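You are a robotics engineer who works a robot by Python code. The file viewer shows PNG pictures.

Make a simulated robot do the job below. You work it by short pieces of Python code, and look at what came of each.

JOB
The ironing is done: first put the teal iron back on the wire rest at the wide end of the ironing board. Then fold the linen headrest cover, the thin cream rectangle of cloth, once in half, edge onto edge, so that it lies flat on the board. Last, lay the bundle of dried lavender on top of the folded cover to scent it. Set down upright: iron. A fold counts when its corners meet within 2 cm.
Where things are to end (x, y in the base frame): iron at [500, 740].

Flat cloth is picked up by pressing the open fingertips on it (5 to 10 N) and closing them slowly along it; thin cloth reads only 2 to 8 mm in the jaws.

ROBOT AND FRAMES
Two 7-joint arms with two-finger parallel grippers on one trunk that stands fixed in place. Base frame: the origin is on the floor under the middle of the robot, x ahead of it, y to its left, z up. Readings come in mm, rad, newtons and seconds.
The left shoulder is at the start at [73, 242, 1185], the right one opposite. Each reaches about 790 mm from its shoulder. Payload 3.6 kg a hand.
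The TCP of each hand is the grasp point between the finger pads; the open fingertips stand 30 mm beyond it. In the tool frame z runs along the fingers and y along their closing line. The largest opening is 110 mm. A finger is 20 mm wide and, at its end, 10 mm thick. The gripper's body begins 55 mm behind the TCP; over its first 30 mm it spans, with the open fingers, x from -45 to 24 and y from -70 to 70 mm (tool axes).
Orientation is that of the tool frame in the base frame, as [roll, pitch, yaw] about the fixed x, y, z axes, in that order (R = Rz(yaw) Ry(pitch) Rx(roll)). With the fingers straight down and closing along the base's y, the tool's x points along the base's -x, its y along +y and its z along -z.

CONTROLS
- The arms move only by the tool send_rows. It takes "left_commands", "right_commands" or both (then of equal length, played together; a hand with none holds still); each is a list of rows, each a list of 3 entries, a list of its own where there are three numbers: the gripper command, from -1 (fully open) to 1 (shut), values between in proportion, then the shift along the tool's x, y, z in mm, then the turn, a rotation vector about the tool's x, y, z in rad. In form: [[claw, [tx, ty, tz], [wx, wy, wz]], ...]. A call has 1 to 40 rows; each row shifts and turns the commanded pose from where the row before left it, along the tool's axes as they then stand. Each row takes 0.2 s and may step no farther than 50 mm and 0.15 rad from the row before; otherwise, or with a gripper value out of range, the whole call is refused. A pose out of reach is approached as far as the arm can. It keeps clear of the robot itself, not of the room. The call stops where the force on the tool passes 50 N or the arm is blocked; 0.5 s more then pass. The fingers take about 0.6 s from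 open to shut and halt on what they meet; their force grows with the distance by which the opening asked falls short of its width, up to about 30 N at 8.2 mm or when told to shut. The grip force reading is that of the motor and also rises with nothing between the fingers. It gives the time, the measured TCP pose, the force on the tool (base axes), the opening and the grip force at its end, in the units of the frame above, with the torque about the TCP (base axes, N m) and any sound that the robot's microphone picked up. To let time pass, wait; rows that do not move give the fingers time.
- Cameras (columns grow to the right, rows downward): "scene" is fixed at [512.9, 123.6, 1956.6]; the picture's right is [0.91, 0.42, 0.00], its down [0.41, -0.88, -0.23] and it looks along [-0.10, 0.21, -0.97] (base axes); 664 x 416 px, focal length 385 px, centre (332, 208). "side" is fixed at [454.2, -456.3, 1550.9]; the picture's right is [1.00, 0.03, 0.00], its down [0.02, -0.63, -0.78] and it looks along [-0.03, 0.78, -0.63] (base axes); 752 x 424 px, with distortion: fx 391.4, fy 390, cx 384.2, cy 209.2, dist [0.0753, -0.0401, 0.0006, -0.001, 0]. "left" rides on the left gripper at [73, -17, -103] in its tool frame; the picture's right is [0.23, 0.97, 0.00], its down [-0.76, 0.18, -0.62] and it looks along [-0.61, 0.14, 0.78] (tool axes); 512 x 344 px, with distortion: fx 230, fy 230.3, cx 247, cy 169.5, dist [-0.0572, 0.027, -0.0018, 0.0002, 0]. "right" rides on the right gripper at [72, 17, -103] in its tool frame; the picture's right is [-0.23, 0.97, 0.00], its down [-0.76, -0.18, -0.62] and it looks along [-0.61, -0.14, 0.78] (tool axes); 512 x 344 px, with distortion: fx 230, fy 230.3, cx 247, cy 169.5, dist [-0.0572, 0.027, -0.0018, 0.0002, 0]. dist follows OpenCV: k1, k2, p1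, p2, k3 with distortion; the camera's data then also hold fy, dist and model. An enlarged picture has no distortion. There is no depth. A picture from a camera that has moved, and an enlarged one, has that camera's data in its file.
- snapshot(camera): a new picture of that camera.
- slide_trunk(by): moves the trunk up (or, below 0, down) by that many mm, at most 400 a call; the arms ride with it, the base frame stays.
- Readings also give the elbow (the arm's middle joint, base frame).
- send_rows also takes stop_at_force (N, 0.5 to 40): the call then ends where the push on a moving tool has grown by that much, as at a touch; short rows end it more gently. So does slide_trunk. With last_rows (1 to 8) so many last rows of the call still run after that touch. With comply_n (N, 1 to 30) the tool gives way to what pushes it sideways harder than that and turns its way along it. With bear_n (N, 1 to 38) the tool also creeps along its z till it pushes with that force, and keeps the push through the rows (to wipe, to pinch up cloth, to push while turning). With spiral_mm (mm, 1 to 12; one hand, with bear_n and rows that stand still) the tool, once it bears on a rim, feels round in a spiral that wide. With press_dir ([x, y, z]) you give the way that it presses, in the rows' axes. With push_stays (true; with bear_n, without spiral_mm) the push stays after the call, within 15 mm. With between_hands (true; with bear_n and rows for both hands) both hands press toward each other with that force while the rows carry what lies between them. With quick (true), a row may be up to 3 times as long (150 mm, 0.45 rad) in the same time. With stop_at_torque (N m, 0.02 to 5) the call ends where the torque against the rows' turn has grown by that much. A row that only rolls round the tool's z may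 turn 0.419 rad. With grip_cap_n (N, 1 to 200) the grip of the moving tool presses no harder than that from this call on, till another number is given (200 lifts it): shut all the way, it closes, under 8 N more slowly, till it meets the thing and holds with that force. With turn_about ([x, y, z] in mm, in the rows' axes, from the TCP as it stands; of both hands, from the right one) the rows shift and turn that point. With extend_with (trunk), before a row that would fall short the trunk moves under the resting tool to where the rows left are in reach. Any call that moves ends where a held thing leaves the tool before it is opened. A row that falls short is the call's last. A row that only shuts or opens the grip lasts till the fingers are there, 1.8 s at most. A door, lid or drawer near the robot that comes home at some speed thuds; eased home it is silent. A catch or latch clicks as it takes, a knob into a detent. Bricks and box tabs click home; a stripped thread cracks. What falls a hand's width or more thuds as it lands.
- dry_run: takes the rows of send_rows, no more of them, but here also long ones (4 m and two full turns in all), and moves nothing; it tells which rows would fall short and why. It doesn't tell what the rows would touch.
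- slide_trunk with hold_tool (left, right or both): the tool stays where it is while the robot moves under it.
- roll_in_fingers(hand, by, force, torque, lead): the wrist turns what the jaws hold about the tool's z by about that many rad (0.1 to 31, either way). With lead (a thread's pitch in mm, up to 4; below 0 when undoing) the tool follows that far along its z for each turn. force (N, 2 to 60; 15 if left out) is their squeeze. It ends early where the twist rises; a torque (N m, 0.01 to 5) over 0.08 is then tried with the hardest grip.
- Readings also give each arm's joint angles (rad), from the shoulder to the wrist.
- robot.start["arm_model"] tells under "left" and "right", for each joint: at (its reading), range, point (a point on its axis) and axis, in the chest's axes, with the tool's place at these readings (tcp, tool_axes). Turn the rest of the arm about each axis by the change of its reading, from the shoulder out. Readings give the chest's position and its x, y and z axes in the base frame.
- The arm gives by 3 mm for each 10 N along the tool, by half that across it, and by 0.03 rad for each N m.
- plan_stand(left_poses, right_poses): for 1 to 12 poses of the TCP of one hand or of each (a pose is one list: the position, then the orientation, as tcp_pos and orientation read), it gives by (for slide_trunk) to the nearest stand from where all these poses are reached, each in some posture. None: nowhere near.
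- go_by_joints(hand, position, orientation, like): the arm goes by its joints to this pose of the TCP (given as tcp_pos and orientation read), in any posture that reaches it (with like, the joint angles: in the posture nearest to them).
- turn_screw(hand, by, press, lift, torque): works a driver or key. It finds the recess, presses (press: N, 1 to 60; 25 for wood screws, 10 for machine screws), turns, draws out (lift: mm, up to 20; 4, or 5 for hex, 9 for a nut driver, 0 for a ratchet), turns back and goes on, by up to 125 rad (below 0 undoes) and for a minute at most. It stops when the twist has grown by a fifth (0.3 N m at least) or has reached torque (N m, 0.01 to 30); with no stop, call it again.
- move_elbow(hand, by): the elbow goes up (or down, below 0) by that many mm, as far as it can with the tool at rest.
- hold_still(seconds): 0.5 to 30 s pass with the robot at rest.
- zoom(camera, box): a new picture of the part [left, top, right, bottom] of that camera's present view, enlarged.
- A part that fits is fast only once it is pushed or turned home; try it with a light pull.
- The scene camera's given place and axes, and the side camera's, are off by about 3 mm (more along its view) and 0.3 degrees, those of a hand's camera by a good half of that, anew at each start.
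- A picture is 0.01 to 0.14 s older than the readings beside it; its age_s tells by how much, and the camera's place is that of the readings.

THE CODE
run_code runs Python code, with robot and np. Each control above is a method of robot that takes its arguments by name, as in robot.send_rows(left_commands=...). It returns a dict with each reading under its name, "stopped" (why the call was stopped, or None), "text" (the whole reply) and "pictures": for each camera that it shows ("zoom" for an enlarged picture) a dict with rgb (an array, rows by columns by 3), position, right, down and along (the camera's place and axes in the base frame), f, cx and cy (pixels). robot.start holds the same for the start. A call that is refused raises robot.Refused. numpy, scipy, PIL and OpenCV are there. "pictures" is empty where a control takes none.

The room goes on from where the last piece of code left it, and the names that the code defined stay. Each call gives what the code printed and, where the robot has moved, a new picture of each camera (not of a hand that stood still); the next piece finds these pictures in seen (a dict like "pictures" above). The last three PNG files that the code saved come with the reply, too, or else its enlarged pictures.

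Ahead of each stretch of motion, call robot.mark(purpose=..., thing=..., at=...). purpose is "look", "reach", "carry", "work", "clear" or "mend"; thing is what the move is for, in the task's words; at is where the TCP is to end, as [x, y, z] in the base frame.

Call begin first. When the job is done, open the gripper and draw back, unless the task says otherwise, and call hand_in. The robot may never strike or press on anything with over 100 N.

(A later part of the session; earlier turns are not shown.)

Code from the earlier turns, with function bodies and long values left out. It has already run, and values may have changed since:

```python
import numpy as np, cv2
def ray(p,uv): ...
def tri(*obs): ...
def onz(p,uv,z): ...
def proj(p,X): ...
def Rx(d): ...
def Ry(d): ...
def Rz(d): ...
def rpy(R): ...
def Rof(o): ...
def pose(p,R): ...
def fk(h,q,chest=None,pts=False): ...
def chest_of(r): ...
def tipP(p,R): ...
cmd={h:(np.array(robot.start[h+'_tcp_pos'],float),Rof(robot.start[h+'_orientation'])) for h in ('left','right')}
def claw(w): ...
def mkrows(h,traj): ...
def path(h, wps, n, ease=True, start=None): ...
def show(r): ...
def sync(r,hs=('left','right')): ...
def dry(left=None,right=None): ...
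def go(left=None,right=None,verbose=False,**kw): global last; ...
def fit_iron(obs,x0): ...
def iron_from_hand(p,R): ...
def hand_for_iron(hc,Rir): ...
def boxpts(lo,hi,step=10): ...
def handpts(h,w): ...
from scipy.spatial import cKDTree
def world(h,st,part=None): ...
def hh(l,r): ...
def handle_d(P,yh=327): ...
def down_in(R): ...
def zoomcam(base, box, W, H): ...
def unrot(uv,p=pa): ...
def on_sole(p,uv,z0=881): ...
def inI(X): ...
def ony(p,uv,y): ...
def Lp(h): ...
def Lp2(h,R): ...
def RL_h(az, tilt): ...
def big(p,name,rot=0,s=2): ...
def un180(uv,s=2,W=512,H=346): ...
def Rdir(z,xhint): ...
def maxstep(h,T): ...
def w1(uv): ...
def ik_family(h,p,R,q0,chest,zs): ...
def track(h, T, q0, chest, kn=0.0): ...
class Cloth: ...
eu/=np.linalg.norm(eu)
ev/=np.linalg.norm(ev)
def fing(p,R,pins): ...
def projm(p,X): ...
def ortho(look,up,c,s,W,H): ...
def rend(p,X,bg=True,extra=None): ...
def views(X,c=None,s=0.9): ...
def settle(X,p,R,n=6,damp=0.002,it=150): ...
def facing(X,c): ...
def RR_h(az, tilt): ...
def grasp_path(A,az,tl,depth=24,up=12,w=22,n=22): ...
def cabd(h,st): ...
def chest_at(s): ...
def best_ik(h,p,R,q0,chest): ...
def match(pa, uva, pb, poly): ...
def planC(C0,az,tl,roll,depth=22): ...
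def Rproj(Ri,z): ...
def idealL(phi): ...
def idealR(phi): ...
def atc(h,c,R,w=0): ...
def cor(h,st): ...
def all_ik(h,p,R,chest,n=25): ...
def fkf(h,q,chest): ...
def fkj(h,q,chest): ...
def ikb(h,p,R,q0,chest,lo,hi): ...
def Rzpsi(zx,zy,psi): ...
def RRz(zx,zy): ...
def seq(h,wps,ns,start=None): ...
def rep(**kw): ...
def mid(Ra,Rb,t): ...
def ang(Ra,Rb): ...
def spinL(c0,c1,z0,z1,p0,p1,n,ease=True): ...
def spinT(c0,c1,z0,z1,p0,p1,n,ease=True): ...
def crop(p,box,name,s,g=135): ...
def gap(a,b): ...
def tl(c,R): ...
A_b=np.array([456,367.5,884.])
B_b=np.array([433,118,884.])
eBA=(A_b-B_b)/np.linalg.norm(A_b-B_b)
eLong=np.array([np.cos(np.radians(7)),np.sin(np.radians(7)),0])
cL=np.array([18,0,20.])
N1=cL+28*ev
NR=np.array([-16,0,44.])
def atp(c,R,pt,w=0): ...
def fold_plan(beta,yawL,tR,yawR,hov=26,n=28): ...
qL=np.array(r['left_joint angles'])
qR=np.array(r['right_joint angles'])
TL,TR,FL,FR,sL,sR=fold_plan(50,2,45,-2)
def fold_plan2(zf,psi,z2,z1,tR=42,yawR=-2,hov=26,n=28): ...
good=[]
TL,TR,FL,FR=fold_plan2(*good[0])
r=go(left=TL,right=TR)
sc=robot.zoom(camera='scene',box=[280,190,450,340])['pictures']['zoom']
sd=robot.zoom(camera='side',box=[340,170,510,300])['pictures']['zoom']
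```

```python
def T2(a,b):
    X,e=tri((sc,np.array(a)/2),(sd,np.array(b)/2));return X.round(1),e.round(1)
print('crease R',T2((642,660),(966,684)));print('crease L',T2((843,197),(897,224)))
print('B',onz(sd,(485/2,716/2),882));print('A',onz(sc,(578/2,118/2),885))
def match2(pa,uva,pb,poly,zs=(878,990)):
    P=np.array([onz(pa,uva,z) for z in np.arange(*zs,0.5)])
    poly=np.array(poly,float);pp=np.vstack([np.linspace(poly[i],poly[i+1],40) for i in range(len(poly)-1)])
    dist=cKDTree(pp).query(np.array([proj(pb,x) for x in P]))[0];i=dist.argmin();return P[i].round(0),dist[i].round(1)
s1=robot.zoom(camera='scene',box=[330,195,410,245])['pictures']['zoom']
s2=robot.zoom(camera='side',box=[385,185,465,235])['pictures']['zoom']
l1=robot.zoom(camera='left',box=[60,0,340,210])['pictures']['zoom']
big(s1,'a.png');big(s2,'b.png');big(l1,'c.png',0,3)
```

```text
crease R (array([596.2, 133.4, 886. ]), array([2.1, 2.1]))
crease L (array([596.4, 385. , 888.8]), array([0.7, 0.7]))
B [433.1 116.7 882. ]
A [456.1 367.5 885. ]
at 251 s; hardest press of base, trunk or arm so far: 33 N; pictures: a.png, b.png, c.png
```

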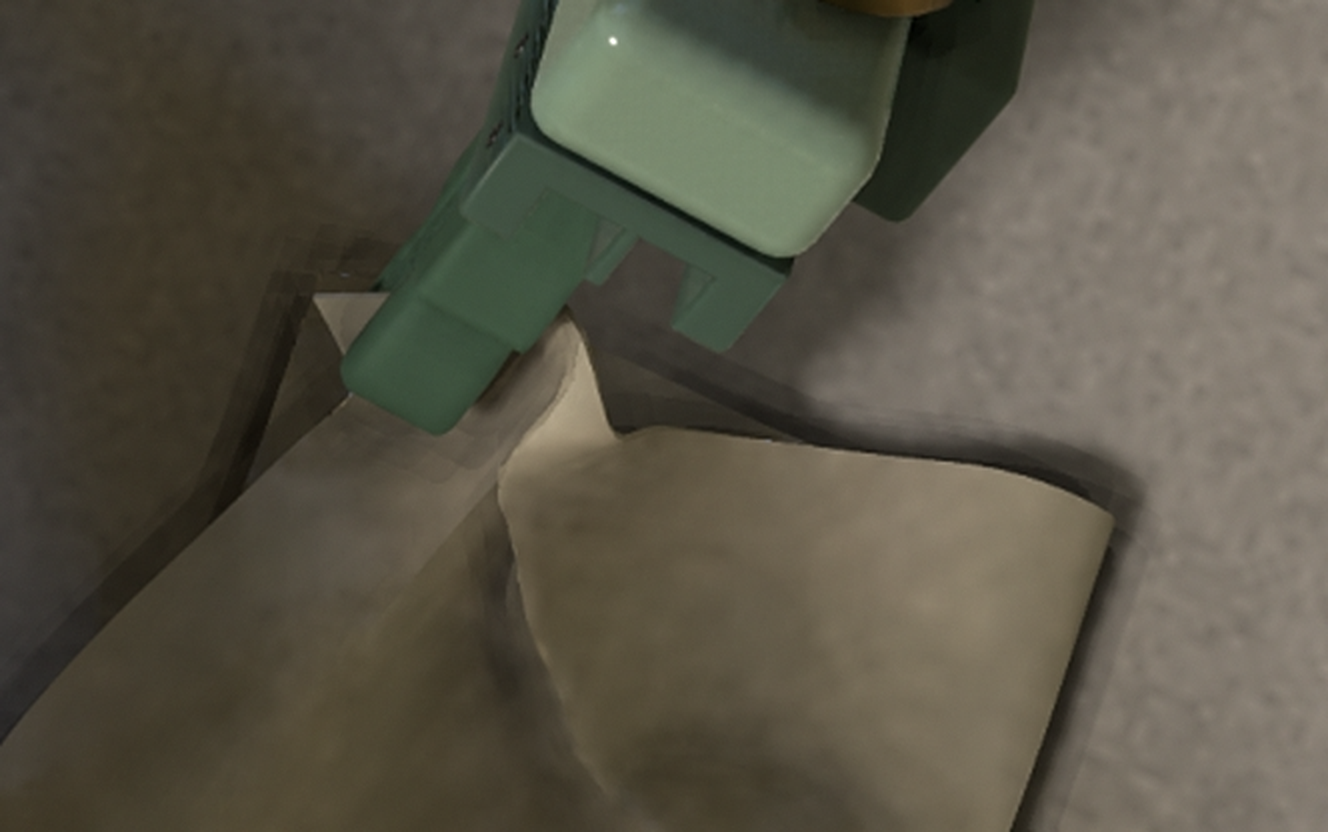

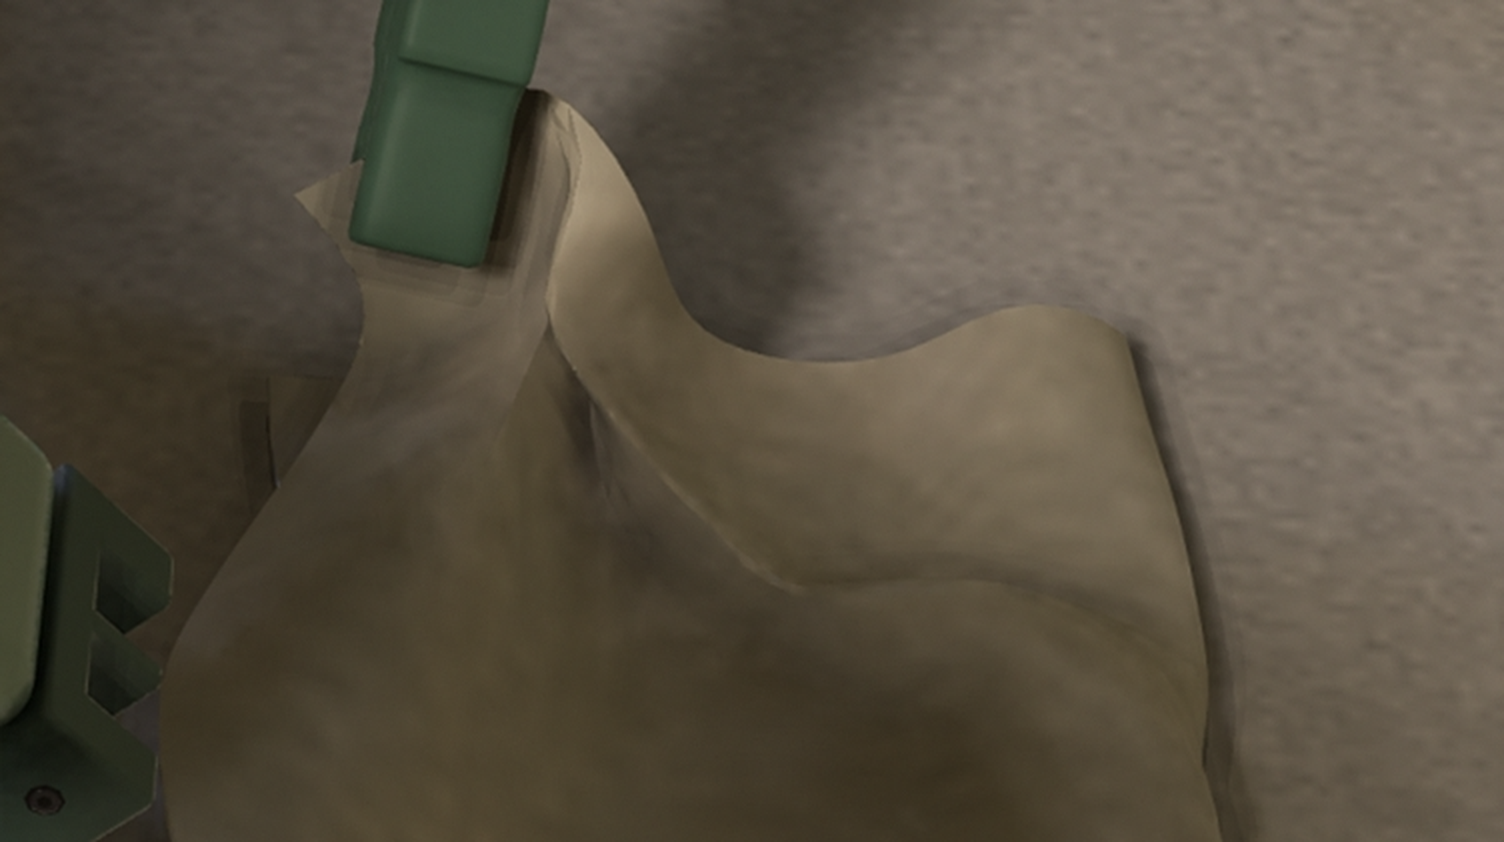

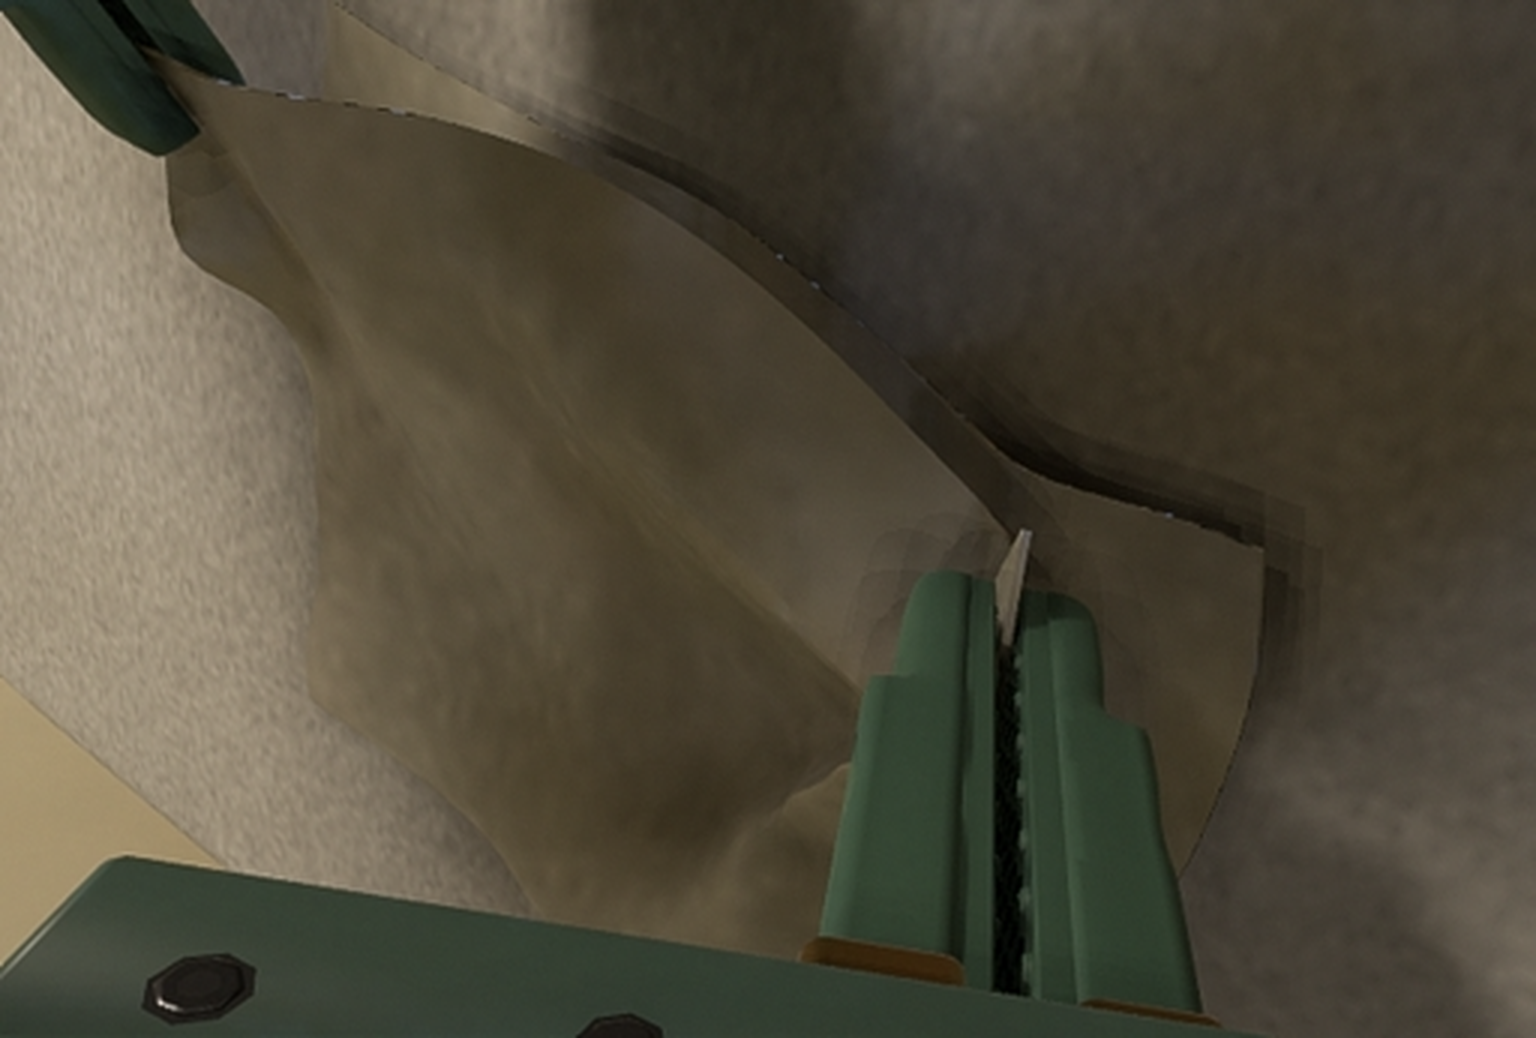

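```python
pL,RLm=np.array(r['left_tcp_pos']),Rof(r['left_orientation']);pR,RRm=np.array(r['right_tcp_pos']),Rof(r['right_orientation'])
Dn,e=tri((s1,(313/2,295/2)),(s2,(293/2,194/2)));print('D',Dn,e,RLm.T@(Dn-pL))
Dn2,e=tri((s1,(313/2,295/2)),(s2,(293/2,194/2)),(l1,(1027/3,531/3)));print('D',Dn2,e,RLm.T@(Dn2-pL))
poly=np.array([(530,90),(560,100),(600,140),(640,210),(680,300),(720,340),(780,358),(860,360),(930,343),(990,313),(1040,304),(1090,312),(1127,335)])/2
pts=[Dn2]
for uv in ((567,308),(590,360),(605,410),(620,435),(670,427),(760,438),(860,455),(960,463),(1030,478),(1080,497),(1113,516)):
    P,e=match2(s1,np.array(uv)/2,s2,poly);pts.append(P);print(P,e)
pts=np.array(pts);print('left top length',np.linalg.norm(np.diff(pts,axis=0),axis=1).sum())
s3=robot.zoom(camera='scene',box=[300,268,380,318])['pictures']['zoom']
s4=robot.zoom(camera='side',box=[380,240,465,290])['pictures']['zoom']
r1=robot.zoom(camera='right',box=[110,0,350,190])['pictures']['zoom']
big(s3,'a.png');big(s4,'b.png');big(r1,'c.png',0,3)
```

```text
D [460.3 350.9 938.7] [1.2 1.2] [22.5 -0.2 23. ]
D [461.  350.4 939.6] [1.9 0.8 1.4] [22.  -1.2 22.4]
[498. 364. 950.] 0.3
[505. 357. 950.] 0.3
[510. 352. 946.] 0.5
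[514. 350. 939.] 0.5
[521. 360. 916.] 0.5
[536. 370. 895.] 0.4
[552. 375. 888.] 0.2
[568. 381. 890.] 0.3
[580. 382. 894.] 0.4
[589. 383. 894.] 0.4
[596. 383. 890.] 0.3
left top length 186.01981660964708
at 251 s; hardest press of base, trunk or arm so far: 33 N; pictures: a.png, b.png, c.png
```

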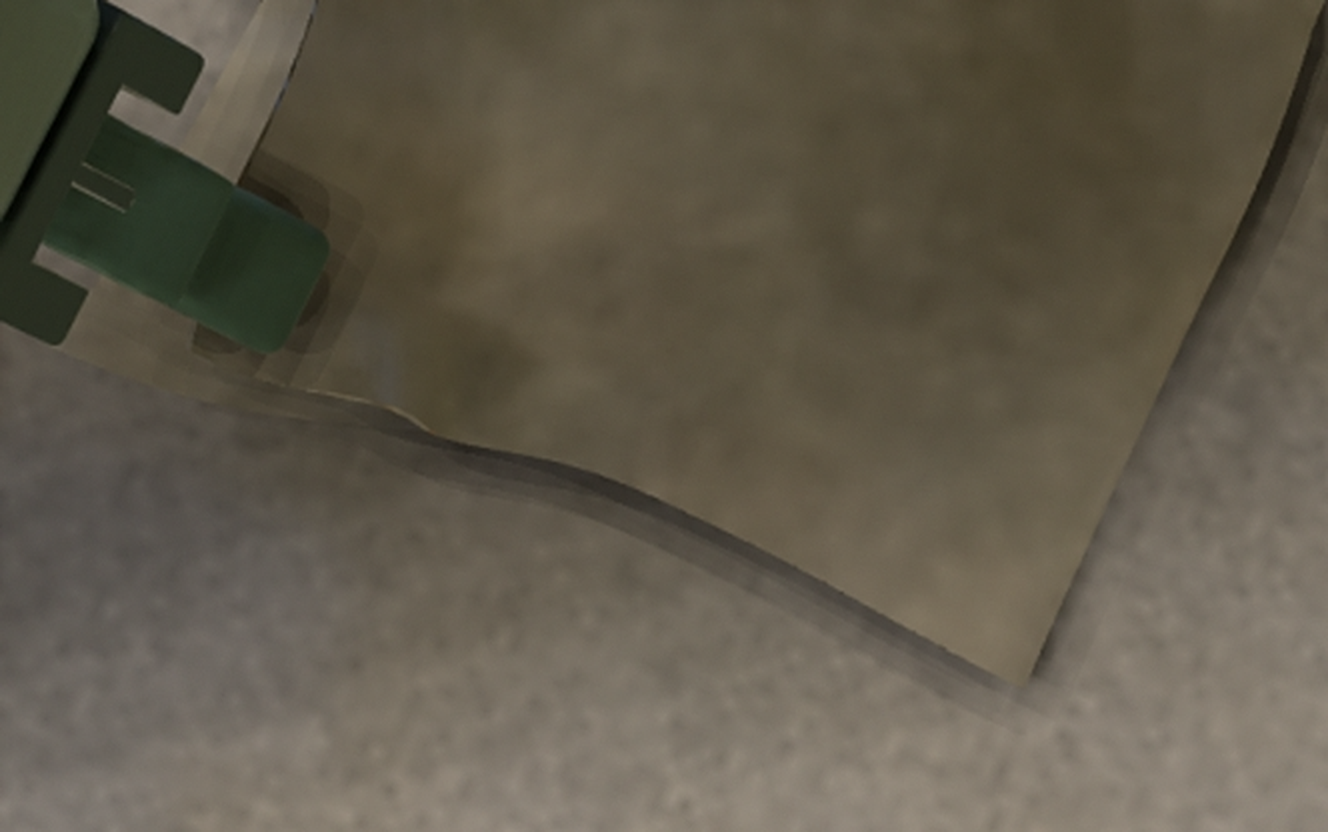

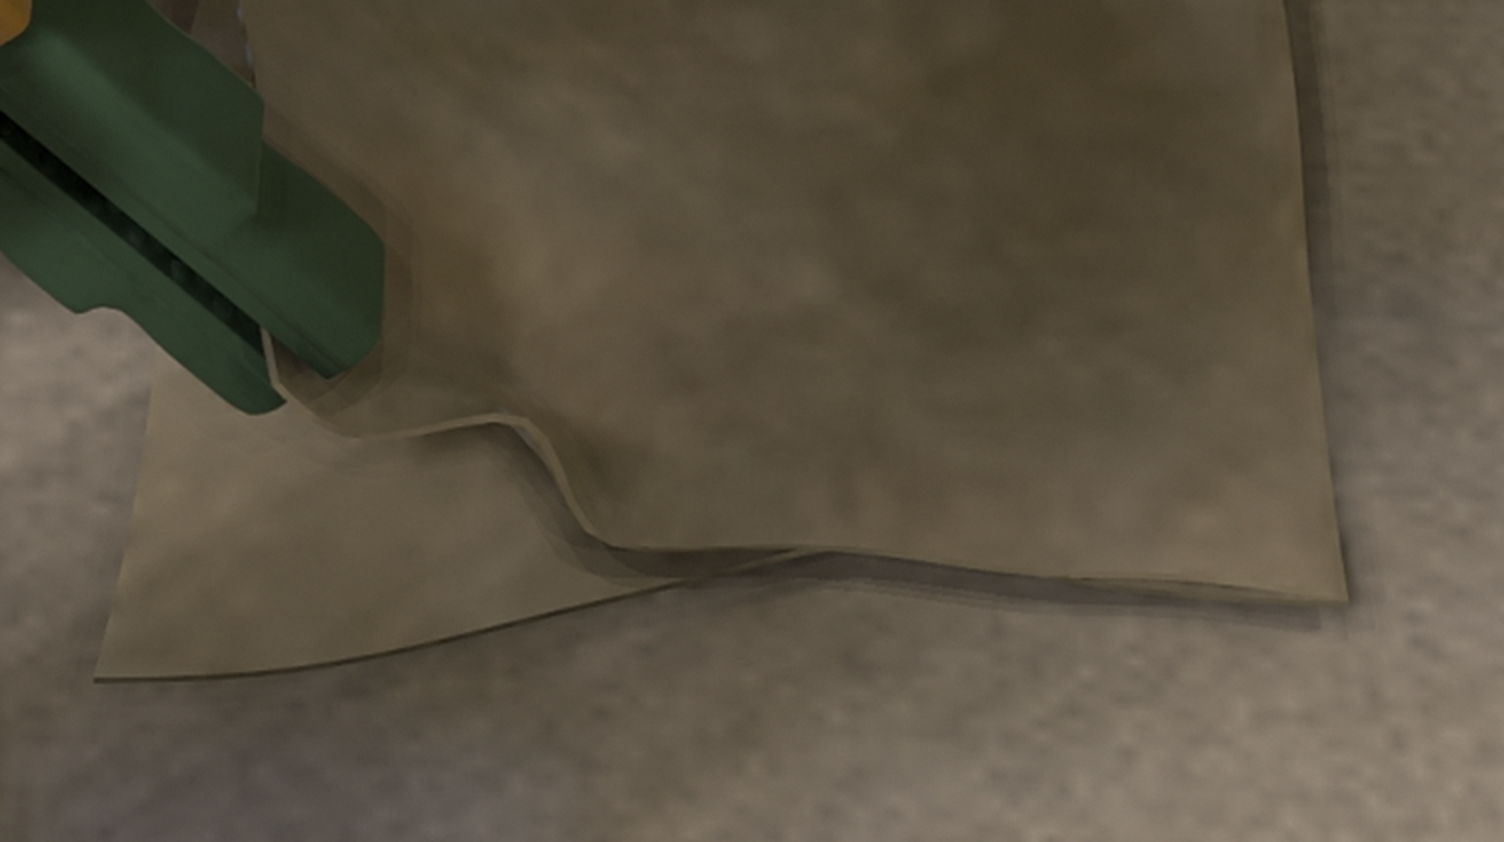

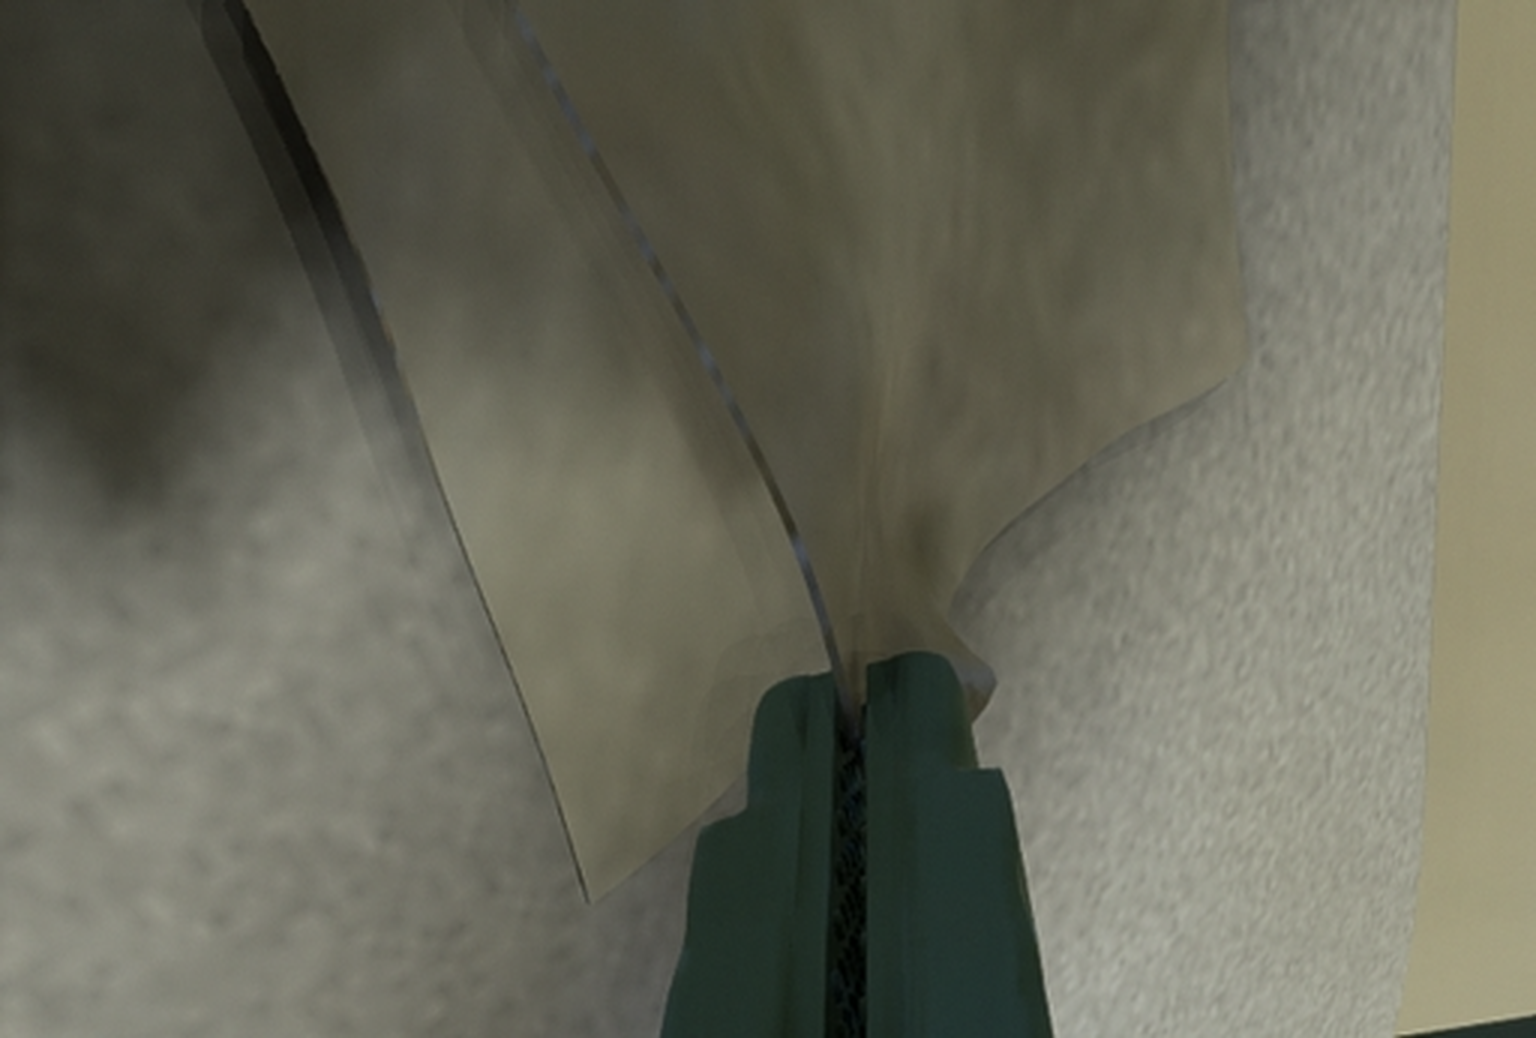

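```python
cL=np.array([22,0,22.5]);N1=cL+28*ev;tipL=np.array([0,0,30.]);ML=RLm.T@(np.array([498,364,950.])-pL);print(ML)
RLf=cmd['left'][1];RRf=cmd['right'][1];Rrf=RRz(0.62,0.06)
fL=A_b-28*eBA+[4,0,3];fR=B_b+28*eLong+[1,0,3]
def redo(psi=250):
    WL=[atp((545,343,1008),Rzpsi(0.2,-0.55,180+(psi-180)*0.4),tipL),atp((610,339,1042),Rzpsi(0.45,-0.57,180+(psi-180)*0.85),tipL),atp((653,338,1028),Rzpsi(0.52,-0.57,psi),tipL),atp((664,338,985),Rzpsi(0.52,-0.57,psi),tipL)]
    WR=[atp((540,120,992),mid(RRf,Rrf,0.4),NR),atp((607,119,1014),Rrf,NR),atp((656,119,1000),Rrf,NR),atp((668,119,970),Rrf,NR)]
    OL=path('left',WL,26);OR=path('right',WR,26)
    WL=[atp((610,341,957),Rzpsi(0.3,-0.56,180+(psi-180)*0.55),tipL),atp((550,346,926),Rzpsi(0.0,-0.55,180+(psi-180)*0.15),tipL),atp(fL+[42,1,7],Rzpsi(-0.22,-0.55,180),N1),atp(fL+[8,0,1],RLf,N1)]
    WR=[atp((606,120,945),mid(Rrf,RRf,0.4),NR),atp((542,121,915),RRf,NR),atp(fR+[42,1,9],RRf,NR),atp(fR+[8,0,2],RRf,NR)]
    BL=path('left',WL,28,start=OL[-1]);BR=path('right',WR,28,start=OR[-1])
    return OL,OR,BL,BR
OL,OR,BL,BR=redo()
print(rep(left=OL,right=OR));print(rep(left=OL[1::2]+BL[1::2],right=OR[1::2]+BR[1::2]))
print([gap(a,b) for a,b in zip((OL+BL)[::3],(OR+BR)[::3])],maxstep('left',OL+BL))
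print('low L',[int(world('left',a)[:,2].min()) for a in BL[::3]],'R',[int(world('right',a)[:,2].min()) for a in BR[::3]])
print('max x',max(world('left',a)[:,0].max() for a in OL),max(world('right',a)[:,0].max() for a in OR))
print('M dist',[int(np.hypot(*((a[0]+a[1]@ML)-[616,0,885])[[0,2]])) for a in BL[::2]])
print('NR dist',[int(np.hypot(*((a[0]+a[1]@NR)-[596,0,885])[[0,2]])) for a in (OR+BR)[::2]])
print('tipL dist',[int(np.hypot(*((a[0]+a[1]@tipL)-[596,0,885])[[0,2]])) for a in OL[::2]],[int(np.hypot(*((a[0]+a[1]@ML)-[596,0,885])[[0,2]])) for a in OL[::2]])
```

```text
[-11.3   0.1  -1.1]
every row is in reach
every row is in reach
[199, 197, 195, 194, 192, 190, 188, 188, 188, 188, 188, 189, 192, 194, 197, 201, 203, 203] (np.float64(14.6), np.float64(0.095))
low L [973, 969, 962, 953, 942, 928, 913, 898, 893, 891] R [974, 968, 960, 949, 936, 923, 909, 898, 894, 892]
max x 690.8781927210783 667.0380103162187
M dist [120, 117, 112, 107, 101, 95, 89, 85, 85, 86, 91, 100, 111, 119]
NR dist [125, 123, 121, 119, 119, 120, 122, 127, 129, 130, 129, 123, 114, 108, 101, 91, 79, 66, 56, 50, 52, 61, 74, 88, 102, 114, 123]
tipL dist [125, 123, 123, 124, 129, 134, 144, 153, 158, 156, 149, 136, 125] [119, 122, 128, 136, 146, 156, 165, 173, 174, 169, 159, 146, 133]
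at 251 s; hardest press of base, trunk or arm so far: 33 N; pictures: scene, side
```

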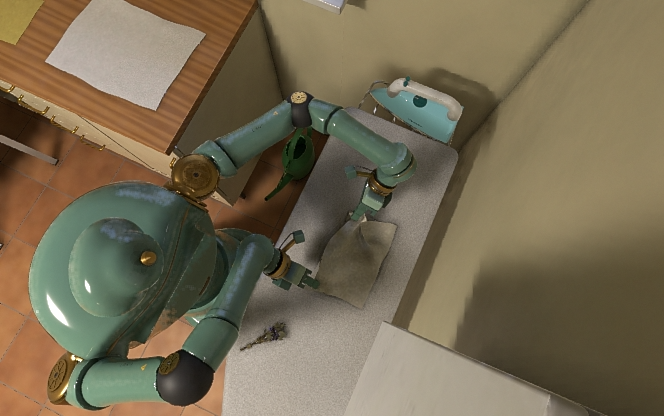

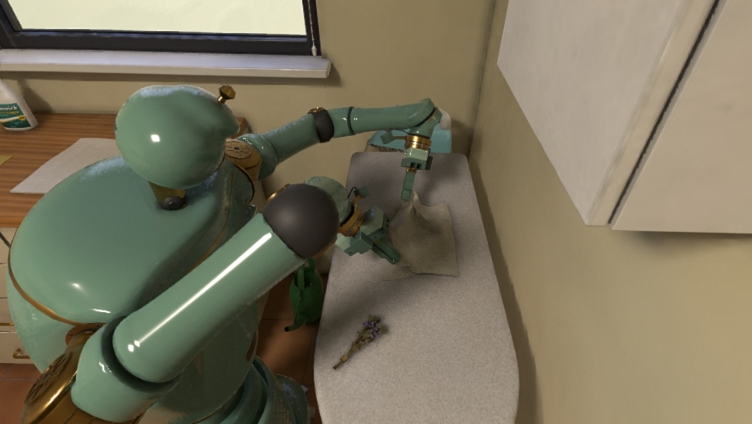

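```python
o1,d1=ray(seen['side'],(488,40));o2,d2=ray(seen['scene'],(520,80))
t_=np.linalg.solve(np.c_[d1[:2],-d2[:2]],(o2-o1)[:2]);wall=(o1+t_[0]*d1)[:2];print('room corner',wall)
psi=250
WL=[atp((545,343,1002),Rzpsi(0.2,-0.55,180+(psi-180)*0.4),tipL),atp((610,339,1030),Rzpsi(0.45,-0.57,180+(psi-180)*0.85),tipL),atp((653,338,1018),Rzpsi(0.52,-0.57,psi),tipL),atp((664,338,982),Rzpsi(0.52,-0.57,psi),tipL)]
OL=path('left',WL,26)
t=rep(left=OL,right=OR);print(t)
if wall[0]>712 and 'every' in t:
    robot.mark(purpose='mend',thing='linen headrest cover',at=[float(x) for x in OR[-1][0]])
    r=go(left=OL,right=OR)
    sc=robot.zoom(camera='scene',box=[280,190,450,340])['pictures']['zoom']
    sd=robot.zoom(camera='side',box=[350,170,530,300])['pictures']['zoom']
    big(sc,'a.png');big(sd,'b.png')
```

```text
room corner [741.1 882. ]
every row is in reach
stopped: None t 256.3
left [653.6, 362.2, 1009.6] [-2.301, -0.353, -2.039] F [-1.4, -5.9, 0.4] T [-0.11, 0.03, -0.23] open 1.6 grip 30.0 elbow [275.5, 508.2, 1043.3] q [1.449, 1.072, -0.869, 1.422, 2.145, -1.321, 1.852]
right [639.8, 136.6, 1004.6] [2.462, -0.065, 1.594] F [0.9, 6.3, 0.8] T [0.06, 0.02, 0.02] open 1.9 grip 30.4 elbow [378.7, -123.5, 1189.8] q [2.232, -0.29, -1.981, 1.0, -1.96, 1.286, -0.559]
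chest [89.3, -0.5, 1089.4] [[0.9687, -0.0001, -0.2484], [0.0, 1.0, -0.0002], [0.2484, 0.0002, 0.9687]] [-204.0, 559.0]
at 256 s; hardest press of base, trunk or arm so far: 33 N; pictures: scene, right, left, side, a.png, b.png
```

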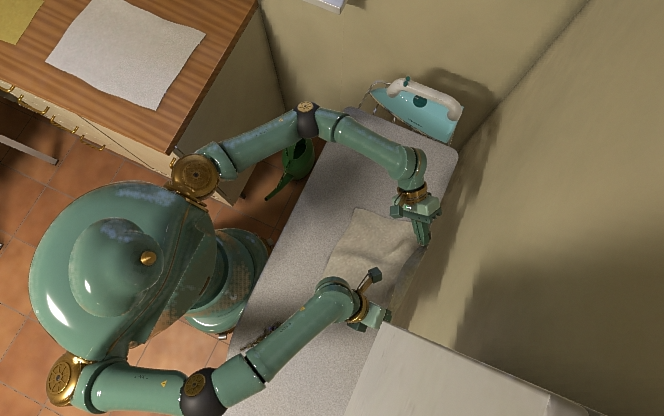

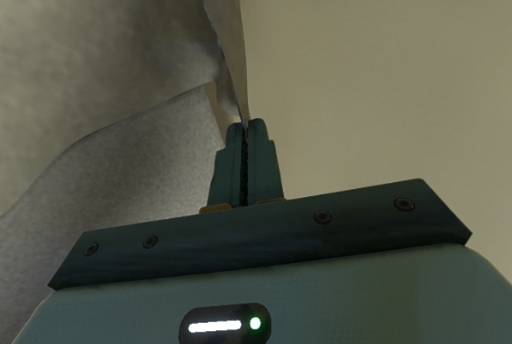

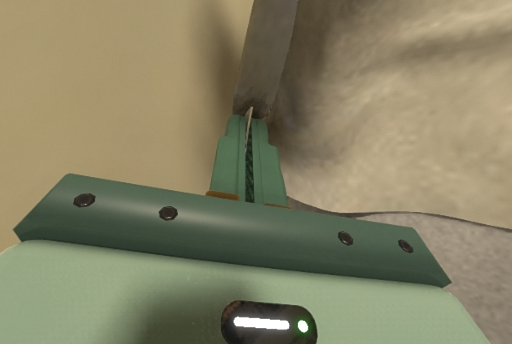

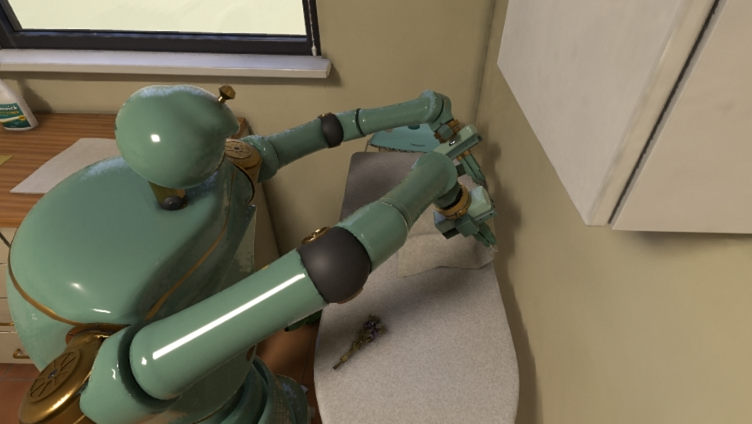

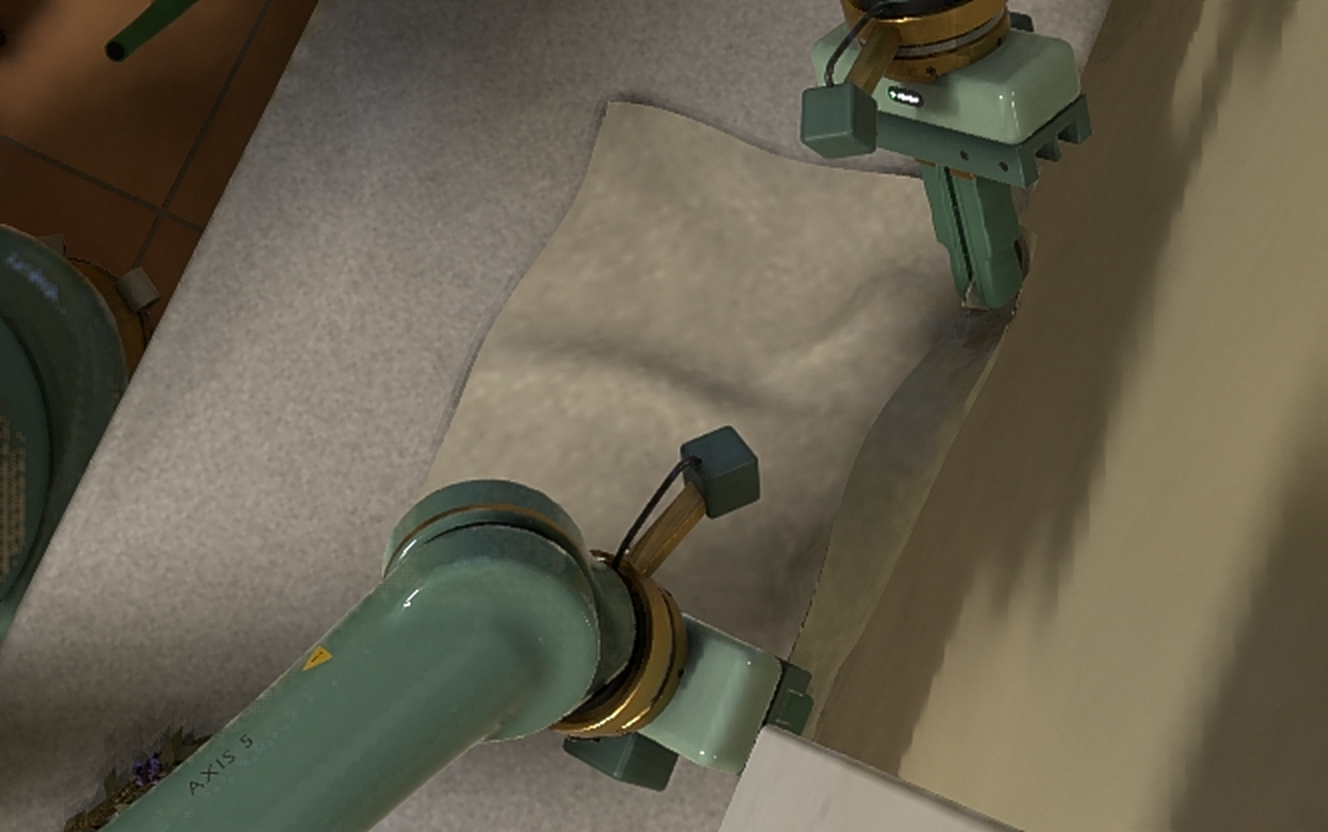

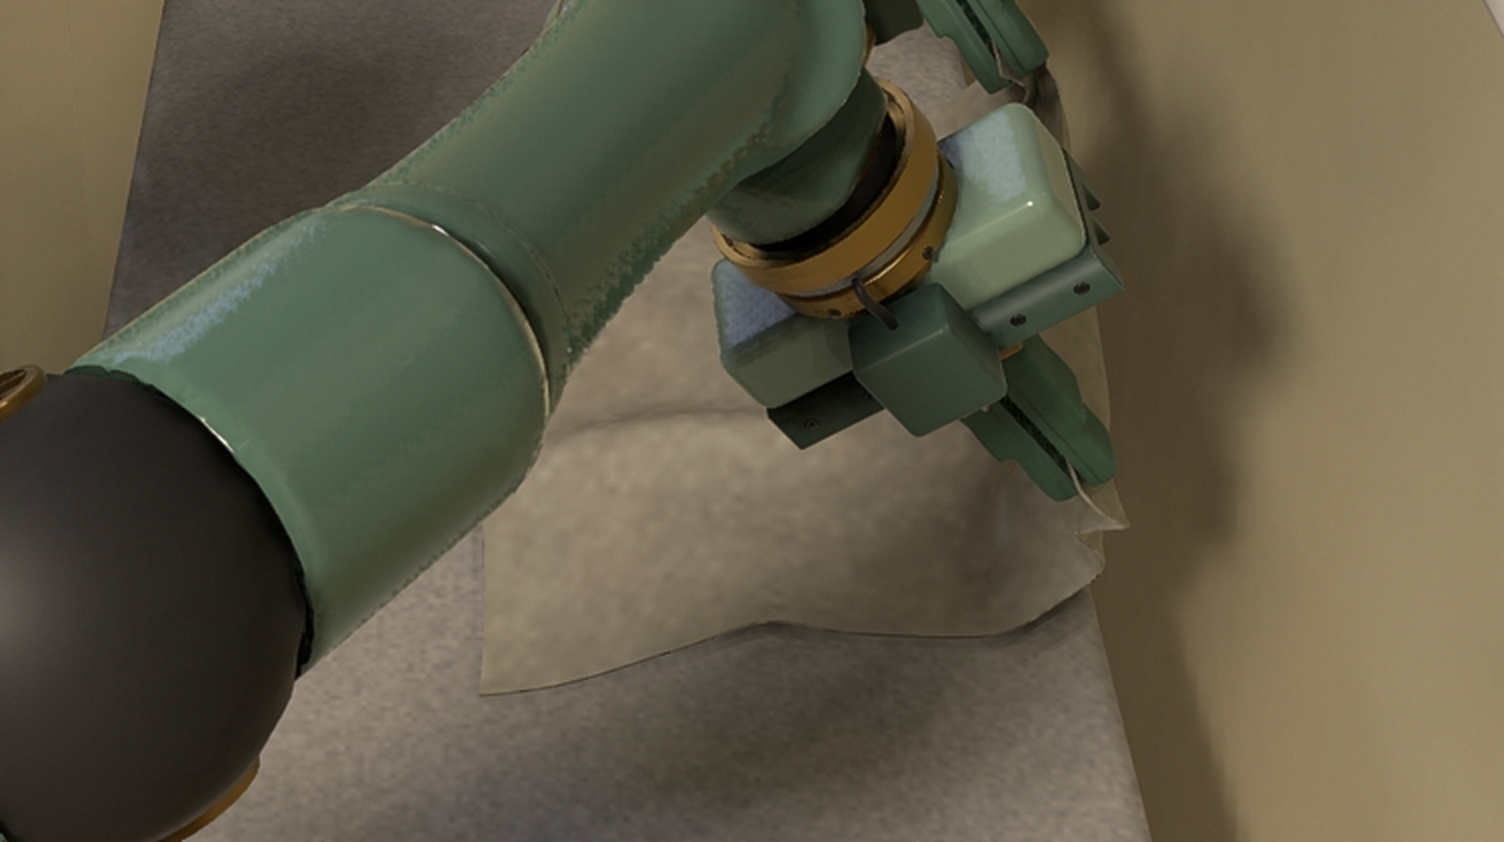

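```python
print('A',[onz(sc,(609/2,101/2),z) for z in (884,890)],'B',onz(sd,(480/2,694/2),882))
print('left edge',[onz(sc,np.array(uv)/2,884).round(0).tolist() for uv in ((609,101),(660,108),(720,132),(790,159),(850,168),(920,177))])
print('right edge',[onz(sd,np.array(uv)/2,884).round(0).tolist() for uv in ((480,694),(570,682),(680,648),(770,622),(860,632),(980,635),(1050,612))])
pL,RLm=np.array(r['left_tcp_pos']),Rof(r['left_orientation']);pR,RRm=np.array(r['right_tcp_pos']),Rof(r['right_orientation'])
s1=robot.zoom(camera='scene',box=[380,210,460,260])['pictures']['zoom']
s2=robot.zoom(camera='side',box=[445,155,525,205])['pictures']['zoom']
l1=robot.zoom(camera='left',box=[190,60,330,170])['pictures']['zoom']
big(s1,'a.png');big(s2,'b.png');big(l1,'c.png',0,3)
for P in (cL,ML,N1):
    X=pL+RLm@P;print(P,proj(s1,X)*2,proj(s2,X)*2,proj(l1,X)*3)
def gap2(a,b):return round(float(np.linalg.norm(a[0]+a[1]@ML-b[0]-b[1]@np.array([10,0,30.]))))
print(gap2((pL,RLm),(pR,RRm)),[gap2(a,b) for a,b in zip(OL[::3],OR[::3])],[gap2(a,b) for a,b in zip(BL[::3],BR[::3])])
```

```text
A [array([467. , 382.6, 884. ]), array([467.2, 381.2, 890. ])] B [464.  127.6 882. ]
left edge [[467.0, 383.0, 884.0], [492.0, 390.0, 884.0], [526.0, 391.0, 884.0], [564.0, 393.0, 884.0], [594.0, 402.0, 884.0], [628.0, 412.0, 884.0]]
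right edge [[464.0, 126.0, 884.0], [495.0, 132.0, 884.0], [534.0, 149.0, 884.0], [566.0, 163.0, 884.0], [598.0, 159.0, 884.0], [640.0, 159.0, 884.0], [666.0, 171.0, 884.0]]
[22.   0.  22.5] [654.4 602.2] [652.4 450.3] [708.4 434.3]
[-11.3   0.1  -1.1] [763.4 357.1] [619.1 275.7] [ 588.5 1086.8]
[10.3  0.  47.9] [733.3 695.6] [768.3 580.7] [661.7 443. ]
225 [218, 219, 221, 222, 222, 223, 222, 222, 221] [222, 222, 222, 222, 222, 222, 222, 222, 222, 222]
at 256 s; hardest press of base, trunk or arm so far: 33 N; pictures: a.png, b.png, c.png
```

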